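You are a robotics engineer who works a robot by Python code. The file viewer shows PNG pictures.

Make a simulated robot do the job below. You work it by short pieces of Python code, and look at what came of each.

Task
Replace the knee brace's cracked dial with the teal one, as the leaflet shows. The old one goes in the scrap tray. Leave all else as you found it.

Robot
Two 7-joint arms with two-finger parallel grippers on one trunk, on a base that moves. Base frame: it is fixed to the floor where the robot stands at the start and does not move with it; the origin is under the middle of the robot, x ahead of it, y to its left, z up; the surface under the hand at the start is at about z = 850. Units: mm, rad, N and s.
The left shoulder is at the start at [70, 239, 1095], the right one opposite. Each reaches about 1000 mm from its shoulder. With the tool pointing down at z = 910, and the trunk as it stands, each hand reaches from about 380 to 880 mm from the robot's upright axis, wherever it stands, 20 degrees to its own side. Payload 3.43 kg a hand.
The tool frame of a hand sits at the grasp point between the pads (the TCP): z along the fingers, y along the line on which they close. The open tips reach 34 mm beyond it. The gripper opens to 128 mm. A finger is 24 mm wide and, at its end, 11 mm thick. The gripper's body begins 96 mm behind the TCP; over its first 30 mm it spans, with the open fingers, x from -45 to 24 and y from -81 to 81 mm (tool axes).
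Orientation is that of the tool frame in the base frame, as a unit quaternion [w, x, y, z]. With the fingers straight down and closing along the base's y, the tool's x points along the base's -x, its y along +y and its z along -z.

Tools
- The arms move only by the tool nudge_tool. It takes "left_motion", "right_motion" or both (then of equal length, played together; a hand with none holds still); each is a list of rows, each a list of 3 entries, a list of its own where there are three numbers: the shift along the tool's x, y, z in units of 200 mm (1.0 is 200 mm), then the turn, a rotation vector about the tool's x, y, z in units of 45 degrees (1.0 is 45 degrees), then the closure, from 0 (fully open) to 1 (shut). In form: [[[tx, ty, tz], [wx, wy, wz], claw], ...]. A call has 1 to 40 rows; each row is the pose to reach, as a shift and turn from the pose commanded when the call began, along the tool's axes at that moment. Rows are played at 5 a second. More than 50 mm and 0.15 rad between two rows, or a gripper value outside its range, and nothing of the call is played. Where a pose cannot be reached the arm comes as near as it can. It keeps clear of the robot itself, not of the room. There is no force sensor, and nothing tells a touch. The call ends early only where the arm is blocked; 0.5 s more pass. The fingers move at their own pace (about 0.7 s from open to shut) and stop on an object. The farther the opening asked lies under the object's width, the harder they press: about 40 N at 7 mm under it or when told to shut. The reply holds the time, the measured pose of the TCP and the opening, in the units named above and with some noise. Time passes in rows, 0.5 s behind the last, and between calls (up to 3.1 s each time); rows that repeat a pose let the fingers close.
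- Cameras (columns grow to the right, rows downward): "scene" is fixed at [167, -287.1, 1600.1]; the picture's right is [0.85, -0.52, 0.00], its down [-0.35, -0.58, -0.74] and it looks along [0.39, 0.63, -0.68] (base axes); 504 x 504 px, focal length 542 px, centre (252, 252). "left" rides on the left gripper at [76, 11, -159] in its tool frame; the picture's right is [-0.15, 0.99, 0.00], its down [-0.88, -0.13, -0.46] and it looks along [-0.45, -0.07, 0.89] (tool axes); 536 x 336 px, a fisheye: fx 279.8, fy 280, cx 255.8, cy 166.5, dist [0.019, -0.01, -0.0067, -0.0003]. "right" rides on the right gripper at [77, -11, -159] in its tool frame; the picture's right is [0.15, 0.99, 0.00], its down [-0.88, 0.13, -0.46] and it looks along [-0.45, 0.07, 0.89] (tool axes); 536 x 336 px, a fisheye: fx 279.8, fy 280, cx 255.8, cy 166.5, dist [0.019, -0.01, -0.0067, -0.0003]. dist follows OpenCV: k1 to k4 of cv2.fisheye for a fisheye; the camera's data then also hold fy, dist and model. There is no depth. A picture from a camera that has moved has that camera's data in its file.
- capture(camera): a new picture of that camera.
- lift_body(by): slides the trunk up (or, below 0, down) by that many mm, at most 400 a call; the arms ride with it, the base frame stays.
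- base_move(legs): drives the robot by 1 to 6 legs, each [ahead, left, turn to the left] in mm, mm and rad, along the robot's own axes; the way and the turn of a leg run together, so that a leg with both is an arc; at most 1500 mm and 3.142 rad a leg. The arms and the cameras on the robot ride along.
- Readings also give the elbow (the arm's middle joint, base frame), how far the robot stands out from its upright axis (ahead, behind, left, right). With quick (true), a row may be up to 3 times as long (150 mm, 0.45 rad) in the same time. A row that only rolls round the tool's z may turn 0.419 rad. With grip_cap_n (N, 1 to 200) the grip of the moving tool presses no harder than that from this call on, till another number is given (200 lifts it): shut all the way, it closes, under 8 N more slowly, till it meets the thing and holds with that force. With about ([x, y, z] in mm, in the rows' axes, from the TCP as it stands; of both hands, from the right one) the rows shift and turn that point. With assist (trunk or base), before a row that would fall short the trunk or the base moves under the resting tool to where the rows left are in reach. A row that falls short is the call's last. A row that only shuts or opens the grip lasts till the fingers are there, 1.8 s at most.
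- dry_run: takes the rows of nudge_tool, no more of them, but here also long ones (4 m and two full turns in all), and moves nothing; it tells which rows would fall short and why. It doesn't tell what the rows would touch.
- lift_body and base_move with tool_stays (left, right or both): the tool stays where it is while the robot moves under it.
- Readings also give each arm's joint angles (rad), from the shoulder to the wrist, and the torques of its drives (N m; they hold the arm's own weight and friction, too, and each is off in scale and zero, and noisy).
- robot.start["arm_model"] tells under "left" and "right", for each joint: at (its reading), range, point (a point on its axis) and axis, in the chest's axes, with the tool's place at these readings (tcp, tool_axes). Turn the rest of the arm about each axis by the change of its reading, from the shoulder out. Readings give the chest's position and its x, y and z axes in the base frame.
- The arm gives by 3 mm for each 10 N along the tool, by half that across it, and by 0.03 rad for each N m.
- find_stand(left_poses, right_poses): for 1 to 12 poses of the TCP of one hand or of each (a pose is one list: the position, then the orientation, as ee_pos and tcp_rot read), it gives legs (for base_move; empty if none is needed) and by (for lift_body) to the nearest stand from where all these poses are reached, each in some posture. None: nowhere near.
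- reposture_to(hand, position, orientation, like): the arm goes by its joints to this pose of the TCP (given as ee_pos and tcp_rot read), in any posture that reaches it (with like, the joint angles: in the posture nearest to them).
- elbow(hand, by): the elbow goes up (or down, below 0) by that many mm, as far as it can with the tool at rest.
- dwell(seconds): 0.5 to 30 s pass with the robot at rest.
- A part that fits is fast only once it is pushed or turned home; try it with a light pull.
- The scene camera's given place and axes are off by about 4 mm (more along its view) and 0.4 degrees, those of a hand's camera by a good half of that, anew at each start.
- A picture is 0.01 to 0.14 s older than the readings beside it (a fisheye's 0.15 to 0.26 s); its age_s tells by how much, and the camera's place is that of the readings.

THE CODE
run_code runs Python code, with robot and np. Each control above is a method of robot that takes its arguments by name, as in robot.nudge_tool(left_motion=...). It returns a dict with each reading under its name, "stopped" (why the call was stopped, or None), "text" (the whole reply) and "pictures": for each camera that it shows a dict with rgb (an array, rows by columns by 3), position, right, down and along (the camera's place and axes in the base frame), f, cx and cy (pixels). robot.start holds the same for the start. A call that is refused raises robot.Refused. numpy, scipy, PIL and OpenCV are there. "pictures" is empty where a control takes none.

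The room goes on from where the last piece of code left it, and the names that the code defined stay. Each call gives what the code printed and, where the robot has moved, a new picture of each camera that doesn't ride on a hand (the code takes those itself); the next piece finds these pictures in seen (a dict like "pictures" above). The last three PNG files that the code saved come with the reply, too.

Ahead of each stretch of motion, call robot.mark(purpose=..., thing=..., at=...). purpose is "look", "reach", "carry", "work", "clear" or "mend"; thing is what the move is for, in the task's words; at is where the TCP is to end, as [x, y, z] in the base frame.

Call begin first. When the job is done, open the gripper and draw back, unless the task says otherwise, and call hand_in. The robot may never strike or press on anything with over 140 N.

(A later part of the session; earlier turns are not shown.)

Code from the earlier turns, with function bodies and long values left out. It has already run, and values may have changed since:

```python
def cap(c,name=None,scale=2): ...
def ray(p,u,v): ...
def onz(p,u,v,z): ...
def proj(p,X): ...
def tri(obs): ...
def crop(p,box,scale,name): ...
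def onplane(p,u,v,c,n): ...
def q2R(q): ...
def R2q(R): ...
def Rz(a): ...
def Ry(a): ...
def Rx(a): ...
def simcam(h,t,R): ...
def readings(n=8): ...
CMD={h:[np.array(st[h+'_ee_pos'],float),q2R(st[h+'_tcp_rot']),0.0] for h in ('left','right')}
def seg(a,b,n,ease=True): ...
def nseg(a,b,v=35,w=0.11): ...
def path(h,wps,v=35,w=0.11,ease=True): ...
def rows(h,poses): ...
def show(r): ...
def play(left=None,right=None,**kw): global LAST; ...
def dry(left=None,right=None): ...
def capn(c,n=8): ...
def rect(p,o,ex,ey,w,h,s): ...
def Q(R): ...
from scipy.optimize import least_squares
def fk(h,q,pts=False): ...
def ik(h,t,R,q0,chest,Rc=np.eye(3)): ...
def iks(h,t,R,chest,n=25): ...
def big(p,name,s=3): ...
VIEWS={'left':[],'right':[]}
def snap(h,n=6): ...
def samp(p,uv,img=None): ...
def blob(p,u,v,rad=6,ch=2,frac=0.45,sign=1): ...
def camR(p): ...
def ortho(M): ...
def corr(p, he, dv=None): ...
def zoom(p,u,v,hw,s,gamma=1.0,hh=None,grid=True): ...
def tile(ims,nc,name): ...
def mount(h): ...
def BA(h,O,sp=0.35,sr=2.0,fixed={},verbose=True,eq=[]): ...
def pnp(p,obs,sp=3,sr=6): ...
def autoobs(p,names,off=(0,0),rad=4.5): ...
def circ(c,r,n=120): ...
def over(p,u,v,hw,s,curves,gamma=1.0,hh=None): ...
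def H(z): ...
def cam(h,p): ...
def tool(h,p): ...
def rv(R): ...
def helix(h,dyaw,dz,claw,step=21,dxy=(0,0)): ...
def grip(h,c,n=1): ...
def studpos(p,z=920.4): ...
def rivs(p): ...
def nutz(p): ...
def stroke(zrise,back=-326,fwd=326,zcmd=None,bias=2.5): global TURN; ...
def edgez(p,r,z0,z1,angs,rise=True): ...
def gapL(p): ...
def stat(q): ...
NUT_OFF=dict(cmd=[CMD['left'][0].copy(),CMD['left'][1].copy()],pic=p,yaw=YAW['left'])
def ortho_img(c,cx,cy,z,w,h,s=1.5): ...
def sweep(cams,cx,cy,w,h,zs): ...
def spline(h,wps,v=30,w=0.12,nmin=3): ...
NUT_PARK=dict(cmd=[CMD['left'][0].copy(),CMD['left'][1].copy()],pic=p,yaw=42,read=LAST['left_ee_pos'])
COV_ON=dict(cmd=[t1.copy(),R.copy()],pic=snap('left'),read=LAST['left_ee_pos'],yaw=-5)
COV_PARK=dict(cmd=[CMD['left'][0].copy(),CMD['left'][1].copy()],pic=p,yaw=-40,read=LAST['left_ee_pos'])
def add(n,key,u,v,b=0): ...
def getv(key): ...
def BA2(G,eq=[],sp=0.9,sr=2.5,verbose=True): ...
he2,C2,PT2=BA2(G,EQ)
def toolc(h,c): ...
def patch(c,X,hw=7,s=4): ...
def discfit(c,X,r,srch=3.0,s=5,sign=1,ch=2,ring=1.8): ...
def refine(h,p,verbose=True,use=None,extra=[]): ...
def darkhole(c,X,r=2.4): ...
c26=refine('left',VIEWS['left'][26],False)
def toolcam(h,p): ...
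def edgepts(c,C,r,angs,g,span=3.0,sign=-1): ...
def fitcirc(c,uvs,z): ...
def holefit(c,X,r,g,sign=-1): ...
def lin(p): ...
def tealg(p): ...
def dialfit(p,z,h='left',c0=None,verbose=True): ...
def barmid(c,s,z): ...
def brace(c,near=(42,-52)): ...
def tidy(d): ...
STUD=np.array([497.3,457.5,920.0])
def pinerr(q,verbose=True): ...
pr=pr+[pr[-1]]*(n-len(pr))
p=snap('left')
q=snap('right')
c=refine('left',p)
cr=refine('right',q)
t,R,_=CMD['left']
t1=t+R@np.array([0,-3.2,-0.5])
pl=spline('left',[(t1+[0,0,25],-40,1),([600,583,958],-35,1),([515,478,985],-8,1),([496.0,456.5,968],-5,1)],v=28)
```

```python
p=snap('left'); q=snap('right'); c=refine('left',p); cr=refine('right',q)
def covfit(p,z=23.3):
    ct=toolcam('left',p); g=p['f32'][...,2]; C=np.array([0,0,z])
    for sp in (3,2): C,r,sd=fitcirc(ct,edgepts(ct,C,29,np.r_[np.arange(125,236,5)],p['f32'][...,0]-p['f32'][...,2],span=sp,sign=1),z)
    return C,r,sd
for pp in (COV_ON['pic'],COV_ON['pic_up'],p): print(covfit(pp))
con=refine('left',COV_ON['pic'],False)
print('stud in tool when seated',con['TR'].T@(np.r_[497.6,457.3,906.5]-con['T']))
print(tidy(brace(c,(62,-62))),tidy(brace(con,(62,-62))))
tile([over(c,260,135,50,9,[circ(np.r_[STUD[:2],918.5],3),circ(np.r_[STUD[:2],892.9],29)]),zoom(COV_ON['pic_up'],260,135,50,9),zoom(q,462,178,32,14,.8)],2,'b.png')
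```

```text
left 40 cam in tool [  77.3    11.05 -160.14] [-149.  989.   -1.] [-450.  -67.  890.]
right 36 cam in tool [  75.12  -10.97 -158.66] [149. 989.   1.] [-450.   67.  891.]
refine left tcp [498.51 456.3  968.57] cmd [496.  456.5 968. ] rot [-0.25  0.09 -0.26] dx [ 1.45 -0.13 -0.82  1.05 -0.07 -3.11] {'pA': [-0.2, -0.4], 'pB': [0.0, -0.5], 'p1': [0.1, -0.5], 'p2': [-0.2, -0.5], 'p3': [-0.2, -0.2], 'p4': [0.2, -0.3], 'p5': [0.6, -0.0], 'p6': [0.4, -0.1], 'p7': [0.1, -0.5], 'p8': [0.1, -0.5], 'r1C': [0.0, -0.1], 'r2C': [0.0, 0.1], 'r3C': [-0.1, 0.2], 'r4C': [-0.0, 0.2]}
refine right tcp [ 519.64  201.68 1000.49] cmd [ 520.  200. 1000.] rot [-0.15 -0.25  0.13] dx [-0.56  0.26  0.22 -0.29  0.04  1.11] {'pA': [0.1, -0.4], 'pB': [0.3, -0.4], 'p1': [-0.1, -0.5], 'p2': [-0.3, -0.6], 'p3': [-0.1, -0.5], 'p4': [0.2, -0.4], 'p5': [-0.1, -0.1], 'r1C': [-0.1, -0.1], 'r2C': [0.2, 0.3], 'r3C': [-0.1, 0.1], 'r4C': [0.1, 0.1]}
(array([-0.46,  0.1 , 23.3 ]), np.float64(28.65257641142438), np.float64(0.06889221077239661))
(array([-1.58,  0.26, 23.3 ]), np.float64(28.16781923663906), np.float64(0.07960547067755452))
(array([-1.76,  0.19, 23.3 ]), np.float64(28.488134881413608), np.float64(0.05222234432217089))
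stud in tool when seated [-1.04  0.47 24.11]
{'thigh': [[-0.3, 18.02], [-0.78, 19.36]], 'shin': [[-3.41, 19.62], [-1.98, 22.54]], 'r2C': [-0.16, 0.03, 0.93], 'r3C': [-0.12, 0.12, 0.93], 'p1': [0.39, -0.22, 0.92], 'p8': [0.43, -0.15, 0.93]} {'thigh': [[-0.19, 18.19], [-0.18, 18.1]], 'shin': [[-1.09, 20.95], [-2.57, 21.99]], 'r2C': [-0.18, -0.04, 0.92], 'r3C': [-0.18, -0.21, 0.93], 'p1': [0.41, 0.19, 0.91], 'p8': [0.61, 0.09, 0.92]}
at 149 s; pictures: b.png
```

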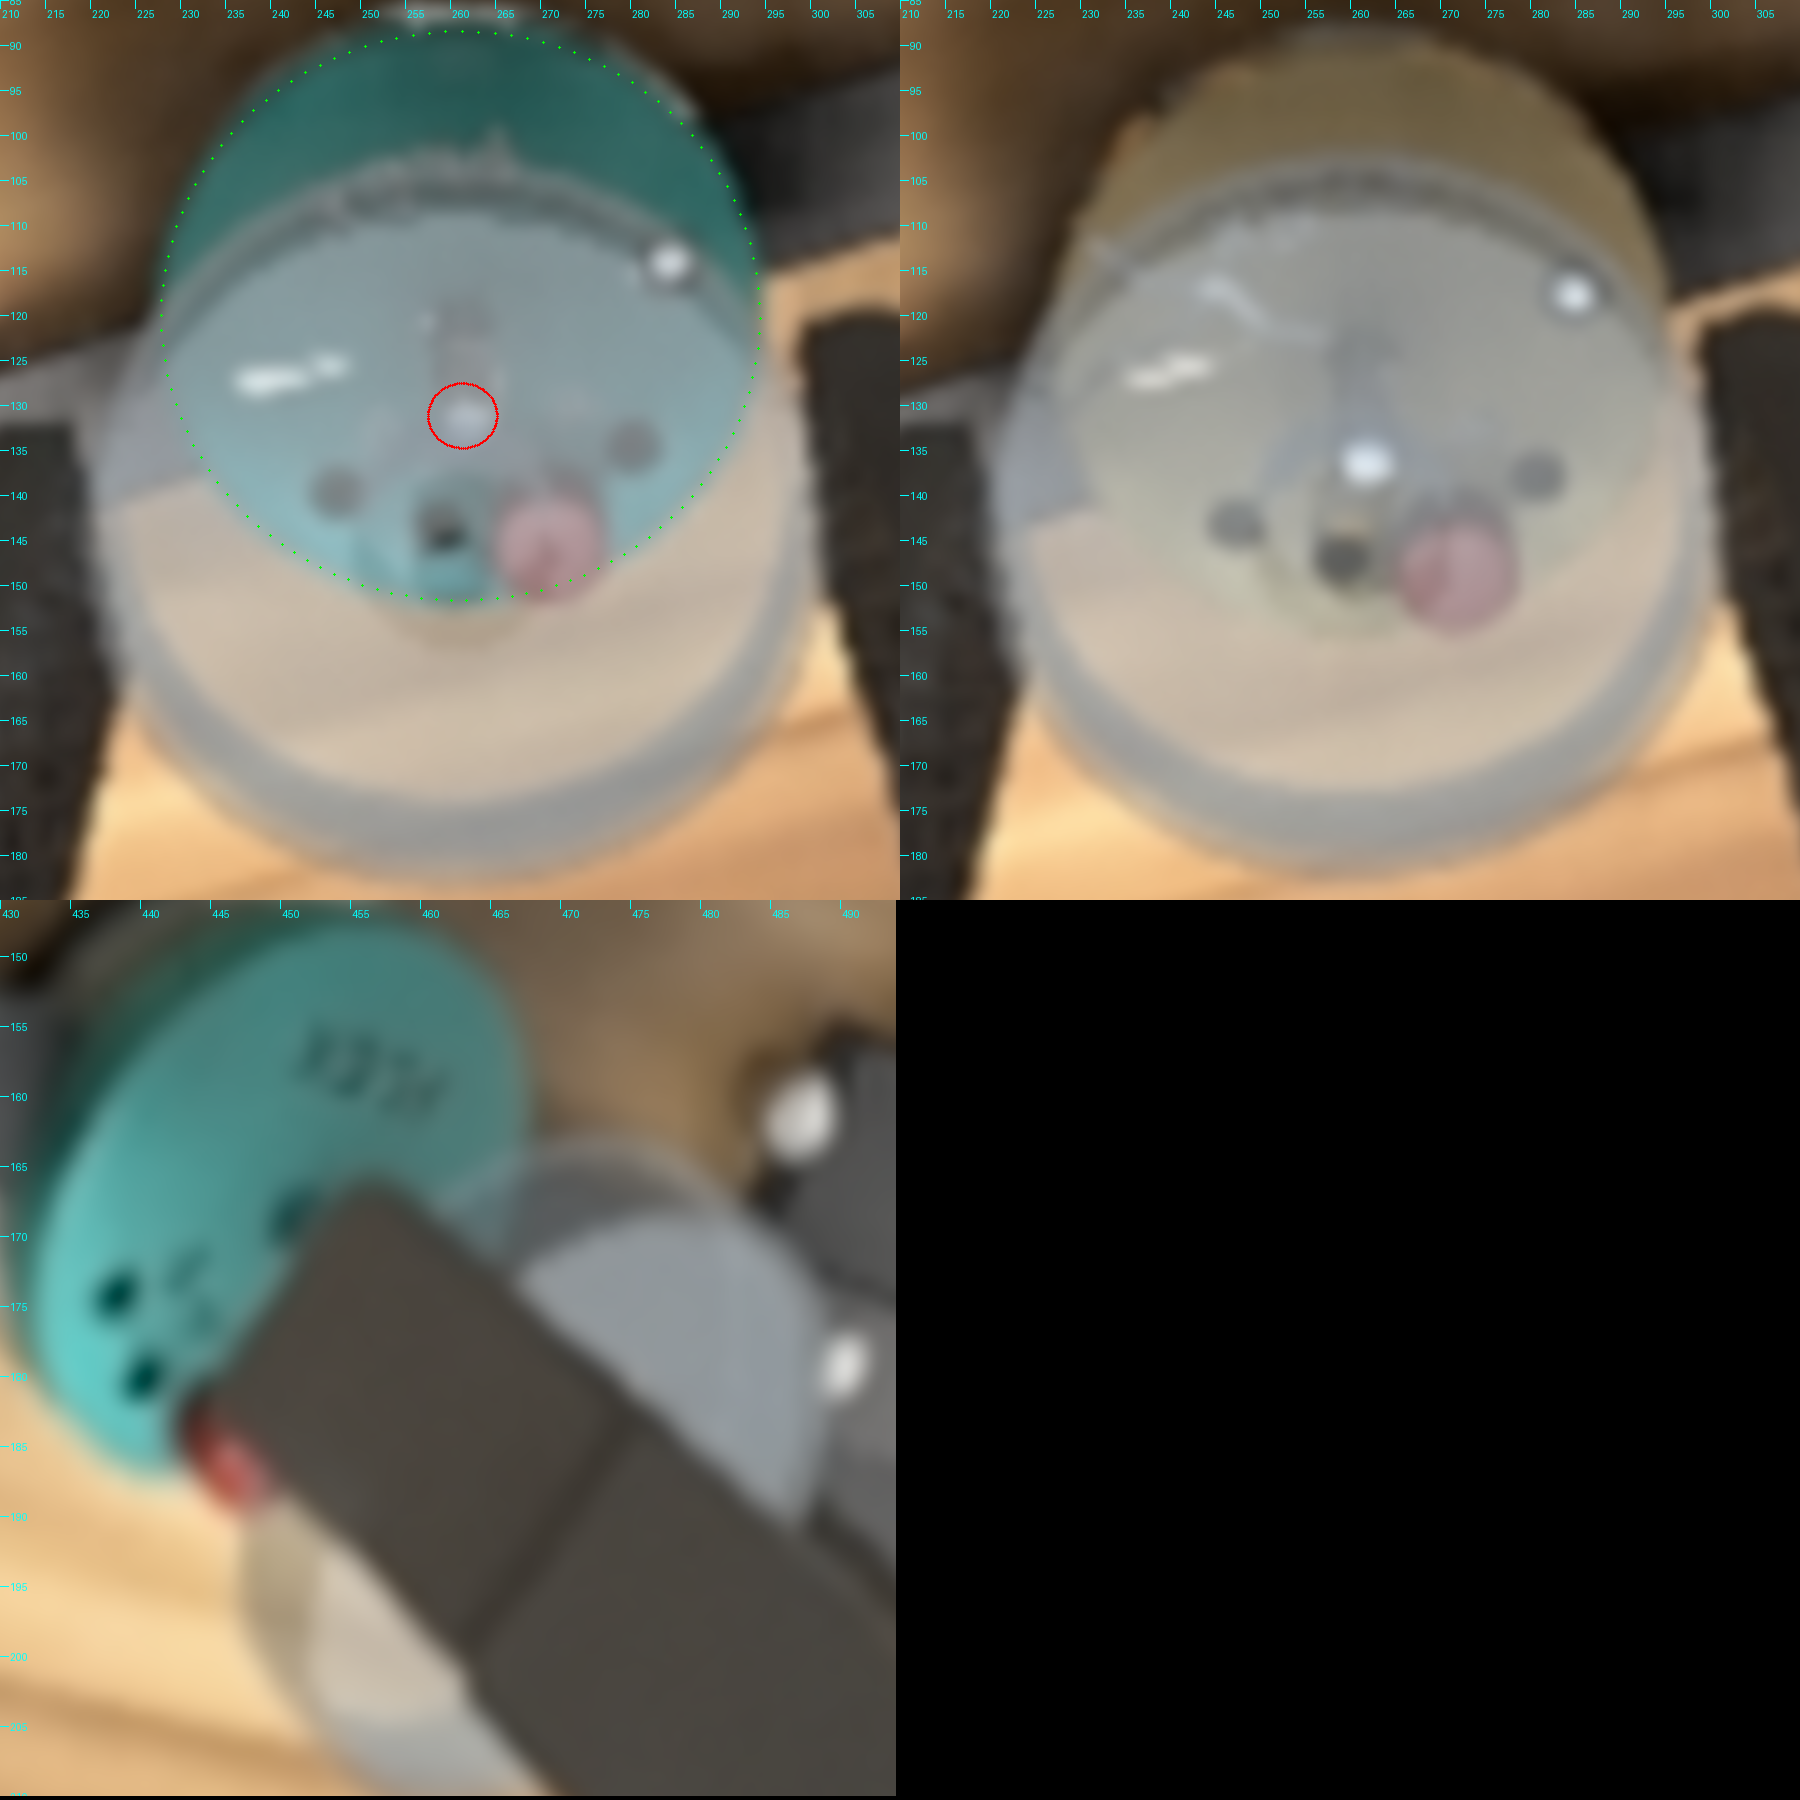

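```python
COVT=np.array([-0.8,0.25,36.5])
r=play(left=path('left',[([494.3,457.1,957.5],CMD['left'][1],1,4)]))
p=snap('left'); c=refine('left',p); print('hole',c['T']+c['TR']@COVT)
b=blob(p,*proj(c,np.r_[STUD[:2],918.5]),4); print(b,onz(c,*b,918.5))
tile([over(c,260,138,24,18,[circ(np.r_[STUD[:2],918.5],3),circ(c['T']+c['TR']@COVT,3.2),circ(c['T']+c['TR']@(COVT-[0,0,13.5]),3.2)])],1,'b.png')
```

```text
t 150.1 stopped None
left [496.  458.2 957. ] err [ 1.7  1.1 -0.5] rot err deg [-0.45  0.13 -0.16] w 57.2 q [1.813, 0.75, -1.593, 2.08, 1.794, -1.602, 1.241] tq [22.02, -3.11, 8.35, -2.27, 0.33, 0.15, 0.27]
right [ 518.9  200.9 1000.6] err [-1.1  0.9  0.6] rot err deg [-0.09 -0.24 -0.07] w 63.2 q [1.803, 0.454, -1.478, 1.885, -1.318, 1.689, -1.864] tq [26.12, -1.23, 10.2, -2.15, 0.08, -0.12, -0.11]
left 41 cam in tool [  76.34   10.62 -159.77] [-144.  990.   -1.] [-451.  -64.  890.]
refine left tcp [495.61 457.75 957.71] cmd [494.3 457.1 957.5] rot [-0.39  0.06  0.01] dx [-0.41 -0.22 -0.07 -0.    0.4   1.08] {'pA': [-0.4, -0.4], 'pB': [-0.0, -0.4], 'p1': [0.2, -0.3], 'p2': [0.1, -0.6], 'p3': [-0.2, -0.5], 'p4': [0.1, -0.3], 'p5': [0.4, -0.3], 'p6': [0.4, -0.3], 'p7': [0.2, -0.7], 'p8': [0.3, -0.6], 'r1C': [0.1, -0.0], 'r2C': [-0.0, 0.1], 'r3C': [-0.0, 0.3], 'r4C': [-0.1, 0.1]}
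hole [496.39 457.68 921.21]
(np.float64(260.5597566627349), np.float64(140.86115497415506)) [497.96 457.28 918.5 ]
at 150 s; pictures: scene, b.png
```

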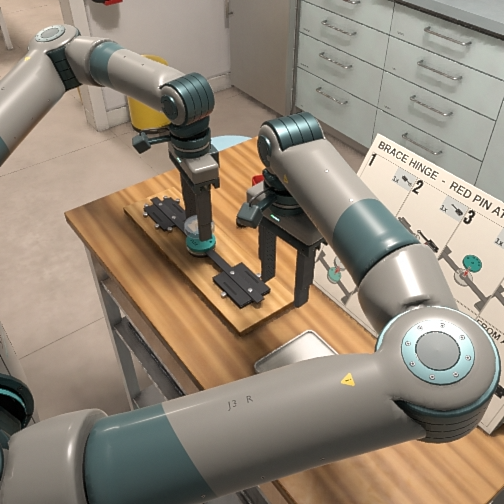

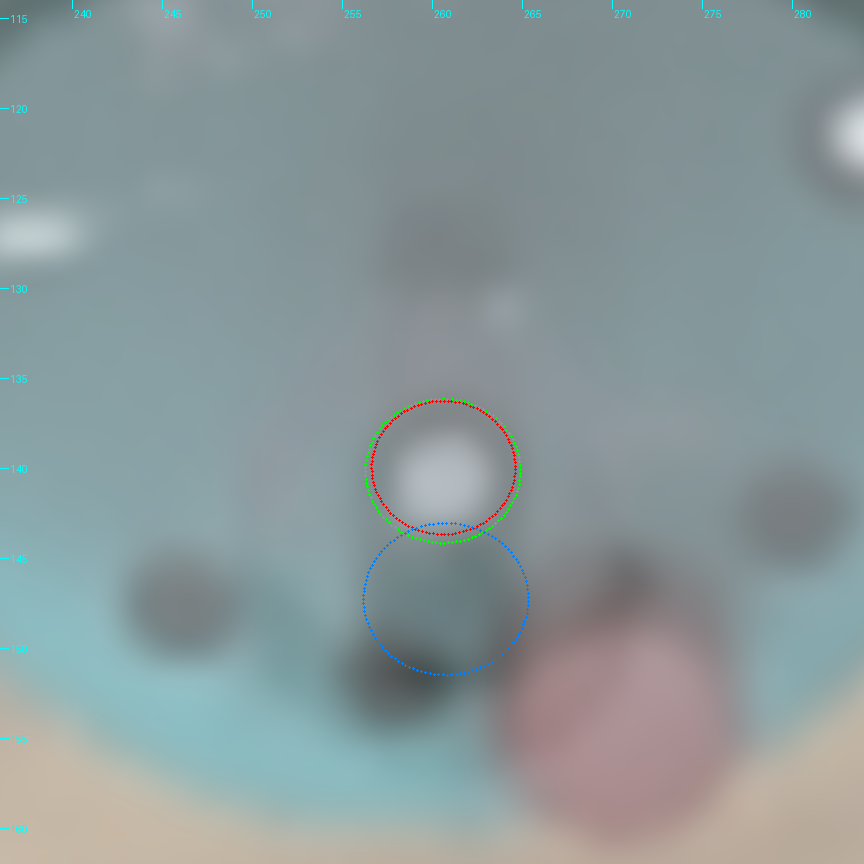

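```python
t,R,_=CMD['left']; t1=t+[1.1,-0.3,0]
r=play(left=path('left',[(t1,R,1,1),(t1+[0,0,-7],R,1,4)]))
p=snap('left'); c=refine('left',p); print('hole',c['T']+c['TR']@COVT)
tile([over(c,260,138,44,10,[circ(np.r_[STUD[:2],918.5],3)])],1,'b.png')
```

```text
t 151.7 stopped None
left [496.4 458.3 950.2] err [ 1.   1.5 -0.3] rot err deg [-0.45  0.13 -0.16] w 57.2 q [1.801, 0.75, -1.599, 2.082, 1.78, -1.595, 1.241] tq [22.96, -2.64, 8.97, -1.1, 0.23, 0.01, 0.48]
right [ 518.9  200.9 1000.6] err [-1.1  0.9  0.6] rot err deg [-0.09 -0.24 -0.07] w 63.2 q [1.803, 0.454, -1.478, 1.885, -1.318, 1.689, -1.864] tq [25.12, -0.25, 9.73, -1.54, -0.02, -0.08, -0.02]
left 42 cam in tool [  76.9    10.17 -159.16] [-146.  989.   -1.] [-449.  -66.  891.]
refine left tcp [497.51 457.76 949.5 ] cmd [495.4 456.8 950.5] rot [-0.43  0.15 -0.01] dx [ 2.05  0.26 -0.73 -0.31 -0.08  1.91] {'pA': [-0.4, -0.2], 'pB': [-0.2, -0.4], 'p1': [0.2, -0.2], 'p2': [-0.1, -0.5], 'p3': [-0.2, 0.0], 'p4': [-0.2, -0.1], 'p5': [0.2, 0.0], 'p6': [0.2, -0.1], 'p7': [0.1, -0.4], 'p8': [0.1, -0.3], 'r1C': [0.1, 0.0], 'r2C': [-0.0, 0.1], 'r3C': [0.0, -0.1], 'r4C': [-0.1, 0.3]}
hole [498.23 457.66 913.  ]
at 152 s; pictures: scene, b.png
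```

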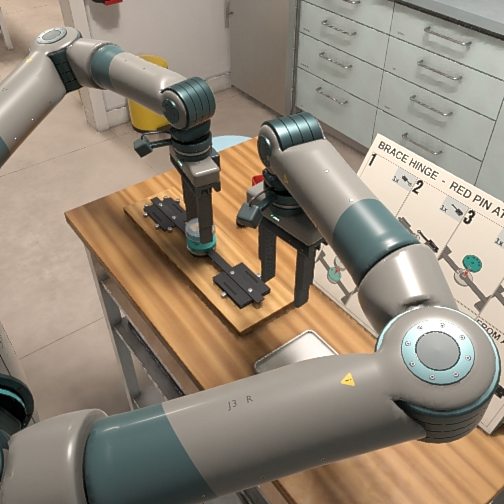

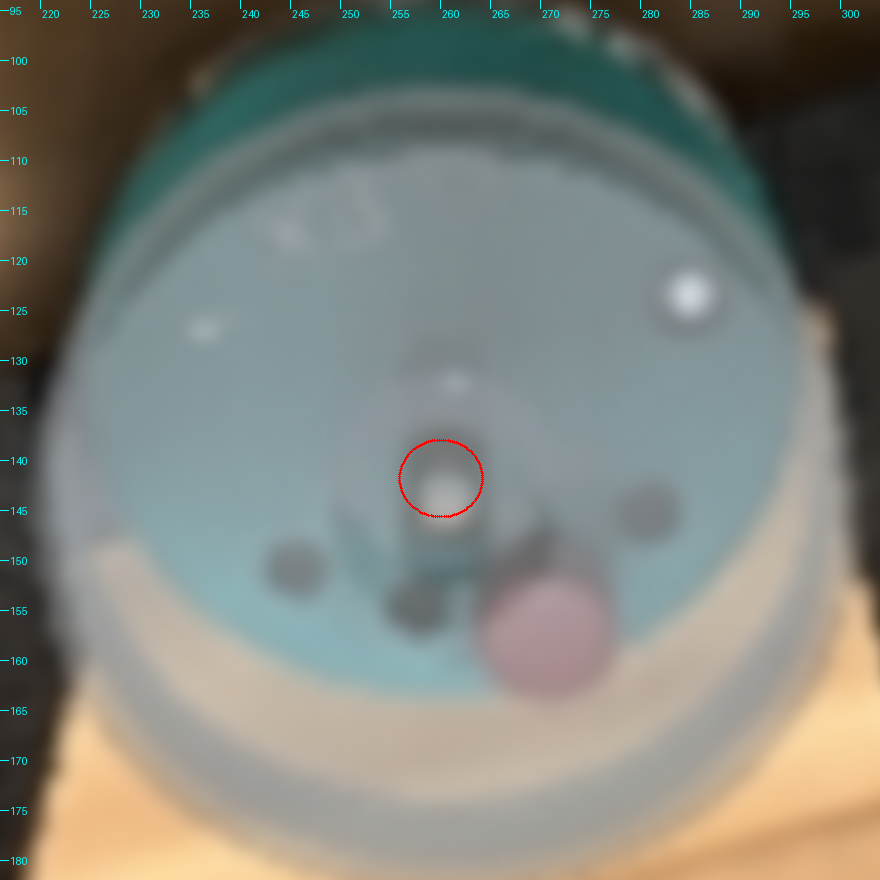

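```python
t,R,_=CMD['left']
r=play(left=path('left',[([495.2,456.6,934.0],R,1,5)]))
p=snap('left'); c=refine('left',p,False); print(c['T'])
if c['T'][2]<936.3:
    robot.mark(purpose='work',thing='cover',at=[496.6,457.4,929.5])
    r=play(left=path('left',[([495.2,456.6,926.5],R,1,3)]))
    p=snap('left'); c=refine('left',p)
q=snap('right'); cr=refine('right',q,False)
tile([zoom(p,260,140,48,9),zoom(COV_ON['pic'],260,140,48,9),over(cr,452,168,30,14,[circ(np.r_[STUD[:2],906.3],29)],.8)],2,'b.png')
```

```text
t 153.2 stopped None
left [496.2 458.1 933.9] err [ 1.   1.5 -0.1] rot err deg [-0.23  0.01  0.07] w 57.2 q [1.775, 0.749, -1.611, 2.093, 1.749, -1.578, 1.248] tq [22.31, -2.92, 8.46, -1.26, 0.25, 0.38, 0.4]
right [ 519.   201.  1000.6] err [-1.   1.   0.6] rot err deg [-0.09 -0.24 -0.07] w 63.2 q [1.803, 0.454, -1.478, 1.885, -1.318, 1.689, -1.864] tq [25.58, -0.88, 10.46, -1.71, 0.03, -0.06, 0.01]
left 43 cam in tool [  75.72   10.6  -159.16] [-149.  989.    3.] [-448.  -70.  891.]
[496.21 457.3  934.  ]
t 154.0 stopped None
left [495.  457.3 930.3] err [-0.2  0.7  3.8] rot err deg [-0.12 -0.11  0.07] w 57.2 q [1.768, 0.75, -1.613, 2.096, 1.738, -1.574, 1.251] tq [18.39, -3.36, 5.96, -1.63, 0.2, 0.55, 0.27]
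right [ 518.3  200.4 1000.1] err [-1.7  0.4  0.1] rot err deg [-0.09 -0.24 -0.07] w 63.2 q [1.803, 0.454, -1.478, 1.885, -1.318, 1.688, -1.866] tq [25.86, -0.61, 8.39, -2.81, -0.01, -0.12, -0.03]
left 44 cam in tool [  75.95   11.28 -158.88] [-150.  989.    3.] [-448.  -71.  891.]
refine left tcp [495.58 457.39 929.8 ] cmd [495.2 456.6 926.5] rot [-0.33  0.01  0.01] dx [ 0.79  0.77 -0.2  -0.57  0.12  2.46] {'pA': [-0.7, -0.2], 'pB': [-0.6, -0.3], 'p1': [-0.3, -0.7], 'p2': [-0.4, -0.3], 'p3': [-0.6, -0.2], 'p4': [-0.4, -0.2], 'p5': [-0.1, -0.0], 'p6': [-0.1, -0.2], 'p7': [-0.2, -0.5], 'p8': [-0.1, -0.4], 'r1C': [-0.0, -0.1], 'r2C': [0.2, 0.2], 'r3C': [0.2, 0.2], 'r4C': [0.0, 0.0]}
right 37 cam in tool [  76.18  -10.68 -160.17] [149. 989.   2.] [-451.   66.  890.]
at 154 s; pictures: scene, b.png
```

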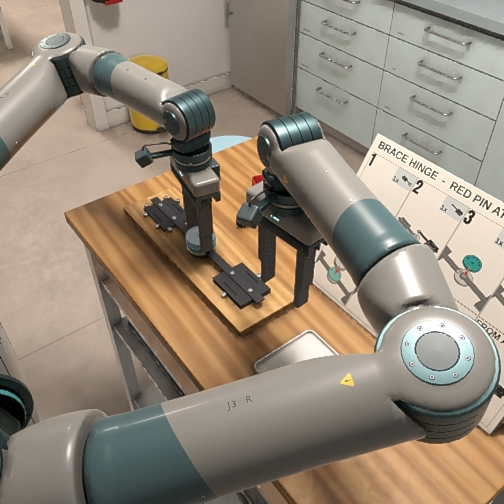

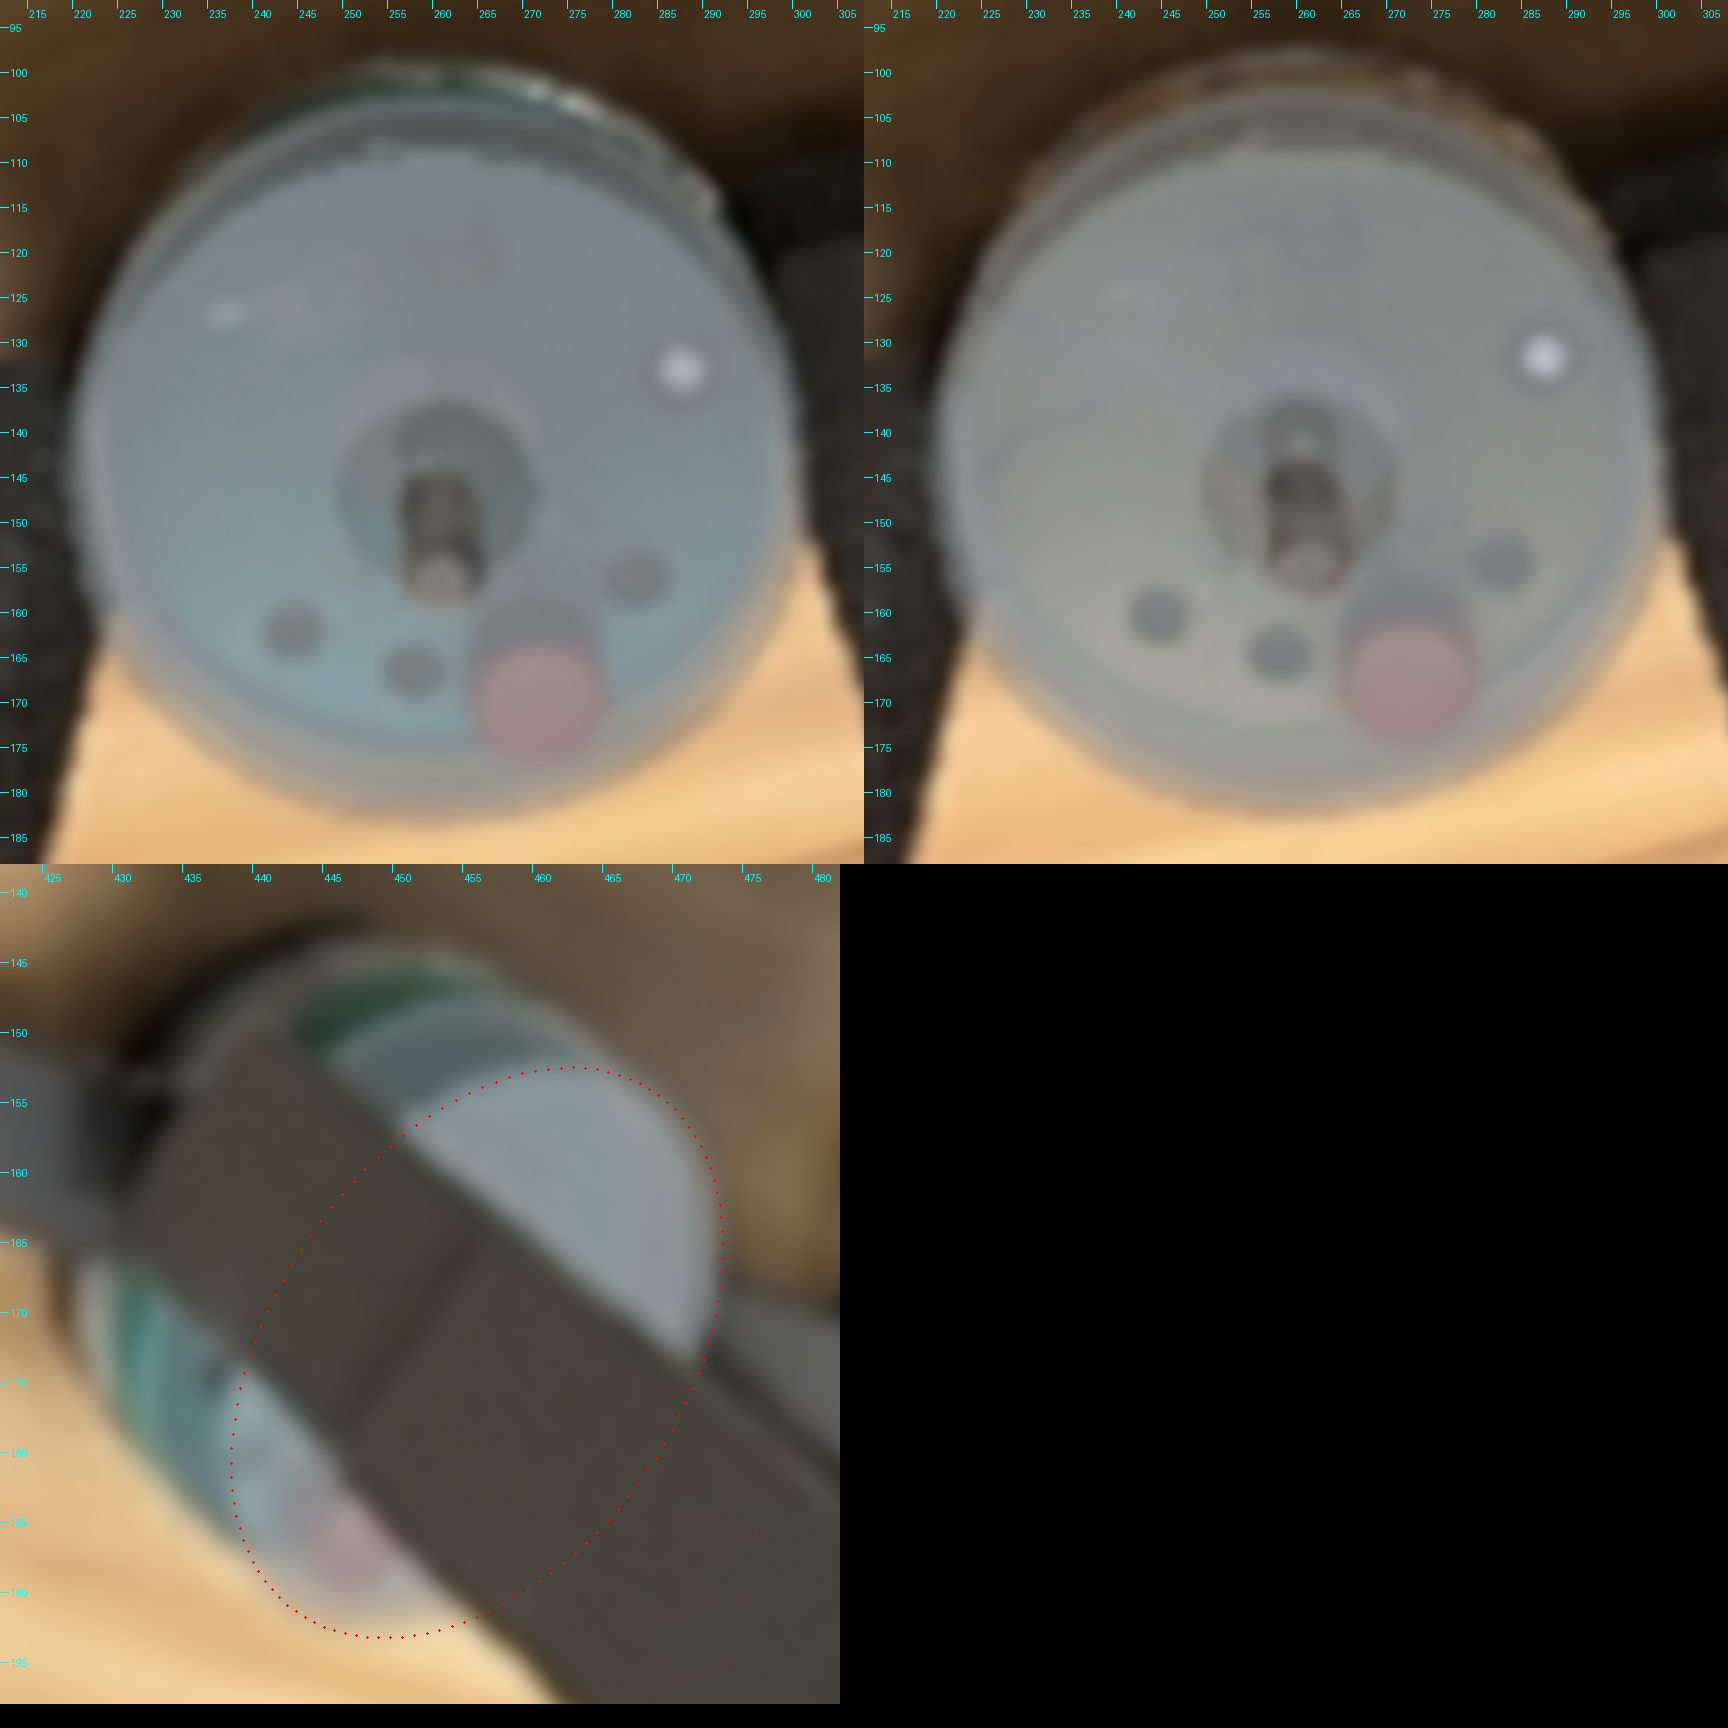

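```python
b=blob(c26,1148/3,208/3,5,ch=1,sign=-1); c33=refine('left',VIEWS['left'][33],False); cq=C2['R17']; b2=blob(cq,787/3,610/3,4,ch=1,sign=-1)
NP,e=tri([(c26,*b),(cq,*b2)]); print(NP,e)
t,R,_=CMD['left']; e=t+[0.3,0,3.5]
robot.mark(purpose='clear',thing='cover',at=[497,457,965])
r=play(left=[[e,R,1.0],[e,R,0.42],[e,R,0.42]],grip_cap_n=200)
robot.mark(purpose='reach',thing='nut',at=[float(NP[0]),float(NP[1]),888])
pl=spline('left',[(e+[0.5,0.3,22],-5,0.42),([515,464,972],2,0.45),([600,494,955],35,0.6),([NP[0]-0.5,NP[1]-0.3,908],42,0.65),([NP[0]-0.5,NP[1]-0.3,887.0],42,0.66)],v=26)
r=play(left=pl)
```

```text
[619.21 499.96 862.6 ] [array([0., 0.]), array([ 0., -0.])]
t 154.9 stopped None
left [495.9 457.5 929.7] err [ 0.4  0.9 -0.3] rot err deg [-0.11  0.   -0.04] w 74.6 q [1.766, 0.749, -1.613, 2.094, 1.74, -1.574, 1.251] tq [22.45, -1.53, 8.5, -1.52, 0.49, 0.1, 0.31]
right [518.7 200.6 999.9] err [-1.3  0.6 -0.1] rot err deg [-0.09 -0.24 -0.07] w 63.2 q [1.803, 0.454, -1.478, 1.885, -1.318, 1.689, -1.864] tq [25.61, -0.69, 9.8, -1.46, -0.14, -0.15, -0.07]
t 157.9 stopped None
left [621.6 499.7 886.7] err [ 2.89  0.04 -0.3 ] rot err deg [-0.08  0.21 -0.16] w 43.3 q [1.717, 0.695, -1.709, 1.682, 1.677, -1.513, 1.705] tq [26.67, -2.0, 9.8, -0.81, 0.23, 0.2, 0.25]
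right [ 520.5  201.3 1000.5] err [0.5 1.3 0.5] rot err deg [-0.09 -0.24 -0.07] w 63.2 q [1.806, 0.454, -1.477, 1.883, -1.314, 1.691, -1.864] tq [25.47, -2.28, 8.99, -2.08, 0.07, -0.06, -0.08]
at 158 s; pictures: scene
```

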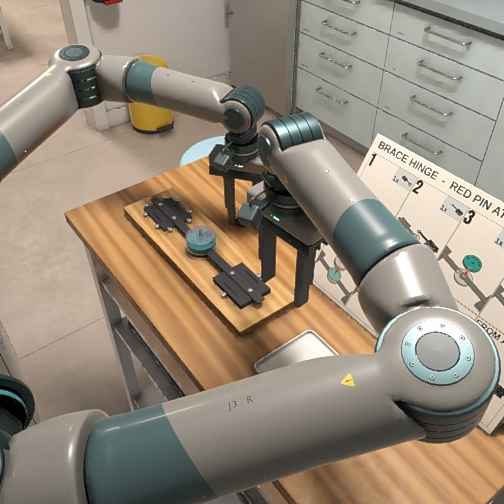

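```python
p=snap('left'); q=snap('right'); c=refine('left',p); cr=refine('right',q,False); refine('left',NUT_PARK['pic'])
def nutfit(p,z=25.0,angs=np.arange(115,246,4)):
    ct=toolcam('left',p); g=p['f32'].mean(2); C=np.array([0,0,z])
    for sp in (4,2): 
        uv=edgepts(ct,C,14.5,angs,g,span=sp,sign=1); P=np.array([onz(ct,u,v,z) for u,v in uv])[:,:2]
        s=least_squares(lambda x:np.hypot(*(P-x).T)-14.4,C[:2],loss='soft_l1',f_scale=.3); C=np.r_[s.x,z]
    return C,np.std(s.fun).round(2)
for pp in (NUT_OFF['pic'],NUT_PARK['pic'],NUT_PARK['pic2'],p): print(nutfit(pp))
tile([zoom(p,260,142,36,12,.6),zoom(NUT_OFF['pic'],260,142,36,12,.6),over(cr,452,168,30,14,[circ(np.r_[STUD[:2],906.3],29),circ(np.r_[STUD[:2],918.5],3)],.8),zoom(q,415,228,20,20,.6)],2,'b.png')
```

```text
left 45 cam in tool [  77.56   10.07 -159.9 ] [-146.  989.    1.] [-451.  -67.  890.]
right 38 cam in tool [  76.82  -11.37 -158.77] [148. 989.  -2.] [-451.   69.  890.]
refine left tcp [619.69 498.39 887.51] cmd [618.71 499.66 887.  ] rot [-0.14  0.17 -0.2 ] dx [-1.81  0.53 -0.08 -0.81  0.59 -0.59] {'p1': [-0.1, -0.6], 'p2': [-0.2, -0.7], 'p5': [-0.6, -1.0], 'p6': [-0.7, -0.8], 'p7': [-0.2, -0.8], 'p8': [0.2, 0.0], 'r3C': [0.1, 0.2], 'r4C': [0.1, 0.1]}
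refine left tcp [617.66 499.36 886.27] cmd [618.  500.  885.3] rot [-0.2  -0.07  0.2 ] dx [-0.83 -0.06 -0.86 -1.34  0.57 -2.18] {'p1': [0.1, -0.8], 'p2': [0.0, -0.8], 'p4': [0.6, -1.1], 'p5': [-0.5, -1.1], 'p6': [-0.7, -1.3], 'p7': [-0.1, -0.9], 'p8': [0.2, -0.3], 'r3C': [0.1, 0.3], 'r4C': [-0.1, 0.3]}
(array([-1.2 ,  0.04, 25.  ]), np.float64(0.17))
(array([-1.36,  0.04, 25.  ]), np.float64(0.21))
(array([-2.61, -0.48, 25.  ]), np.float64(0.27))
(array([ 0.4 ,  2.27, 25.  ]), np.float64(0.24))
at 158 s; pictures: b.png
```

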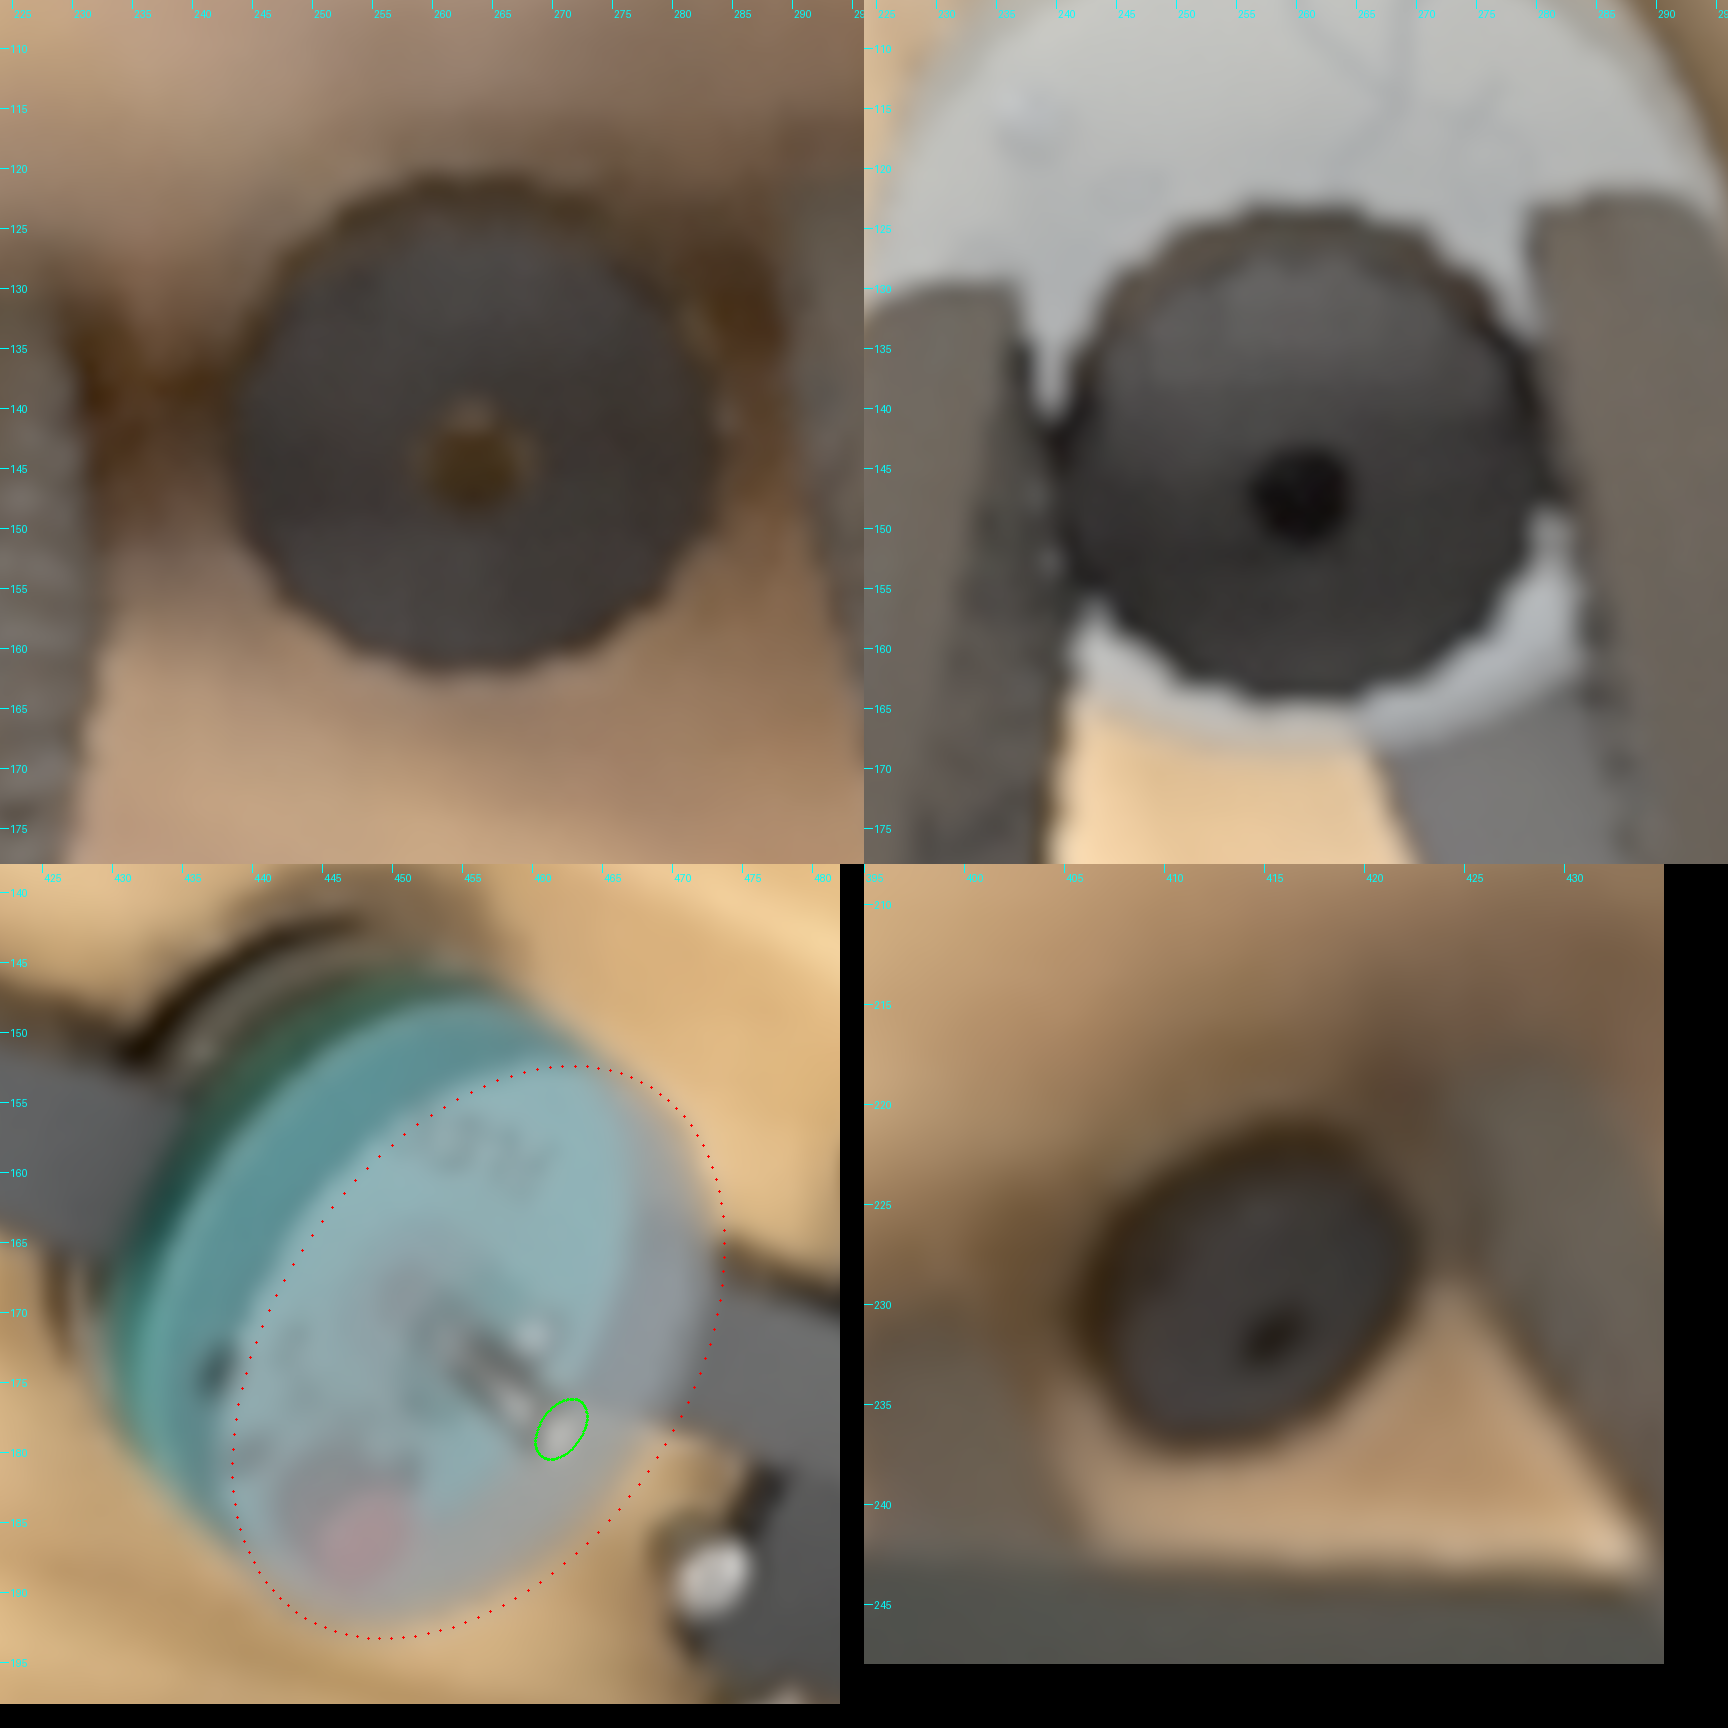

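```python
t,R,_=CMD['left']; t1=t+R@np.array([0.6,2.6,0])
r=play(left=[[t1,R,0.67],[t1,R,0.69],[t1,R,0.69],[t1,R,1.0],[t1,R,1.0]])
robot.mark(purpose='carry',thing='nut',at=[497.3,457.5,949])
pl=spline('left',[(t1+[0,0,25],42,1),([600,494,958],50,1),([515,463,985],83,1),([496.3,457.0,968],88,1)],v=28)
r=play(left=pl)
```

```text
t 159.3 stopped None
left [618.9 500.7 886.2] err [ 2.38 -0.49 -0.8 ] rot err deg [-0.23  0.28 -0.16] w 29.2 q [1.717, 0.702, -1.707, 1.693, 1.679, -1.513, 1.707] tq [25.15, -0.94, 9.1, 0.15, 0.28, 0.15, 0.21]
right [ 520.3  201.4 1000.5] err [0.3 1.4 0.5] rot err deg [-0.09 -0.24 -0.07] w 63.2 q [1.806, 0.454, -1.477, 1.883, -1.314, 1.691, -1.864] tq [25.31, -0.48, 9.56, -1.68, 0.01, -0.03, 0.05]
t 162.0 stopped None
left [495.7 459.5 967.9] err [-0.6  2.5 -0.1] rot err deg [ 0.16  0.16 -0.11] w 29.2 q [1.918, 0.738, -1.7, 2.068, 1.843, -1.545, 2.841] tq [21.56, -4.29, 8.35, -2.09, 0.41, 0.16, 0.26]
right [ 520.4  201.4 1000.5] err [0.4 1.4 0.5] rot err deg [-0.09 -0.24 -0.07] w 63.2 q [1.805, 0.454, -1.477, 1.883, -1.316, 1.689, -1.866] tq [25.84, -1.11, 9.78, -1.51, 0.05, 0.01, -0.02]
at 162 s; pictures: scene
```

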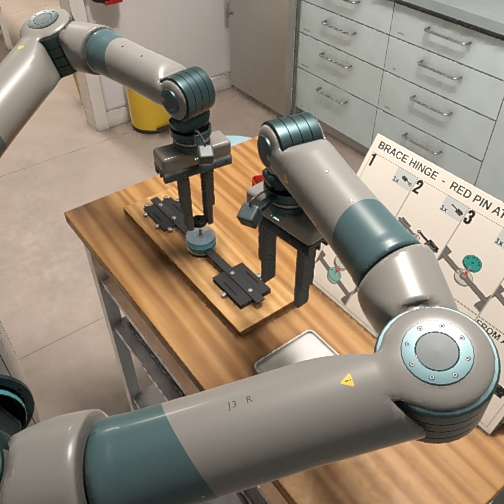

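```python
p=snap('left'); q=snap('right'); c=refine('left',p); cr=refine('right',q,False); print(nutfit(p,24.7)); print(tidy(brace(c,(62,-45))))
big(p,'a.png',2)
tile([over(c,260,132,44,10,[circ(np.r_[STUD[:2],906.3],29),circ(np.r_[STUD[:2],918.5],3),circ(np.r_[STUD[:2],892.9],29)],.7),over(cr,460,175,30,14,[circ(np.r_[STUD[:2],906.3],29),circ(np.r_[STUD[:2],918.5],3)],.7)],2,'b.png')
```

```text
left 46 cam in tool [  77.58   10.39 -158.39] [-145.  989.    3.] [-449.  -68.  891.]
right 39 cam in tool [  76.82  -11.37 -158.77] [148. 989.  -2.] [-451.   69.  890.]
refine left tcp [497.73 458.6  967.43] cmd [496.3 457.  968. ] rot [ 0.13  0.   -0.13] dx [ 0.94  0.74  0.28  0.24 -0.06 -1.61] {'p7': [0.3, -0.3], 'p8': [0.2, -0.2], 'r3C': [-0.1, 0.1]}
(array([-1.14,  0.07, 24.7 ]), np.float64(0.2))
{'thigh': [[0.61, 16.32], [0.37, 17.52]], 'shin': [[-0.3, 18.9], [-0.47, 19.45]], 'r3C': [-0.11, -0.09, 0.89], 'p1': [0.0, 0.0, 0.0], 'p8': [0.32, 0.21, 0.88]}
at 162 s; pictures: a.png, b.png
```

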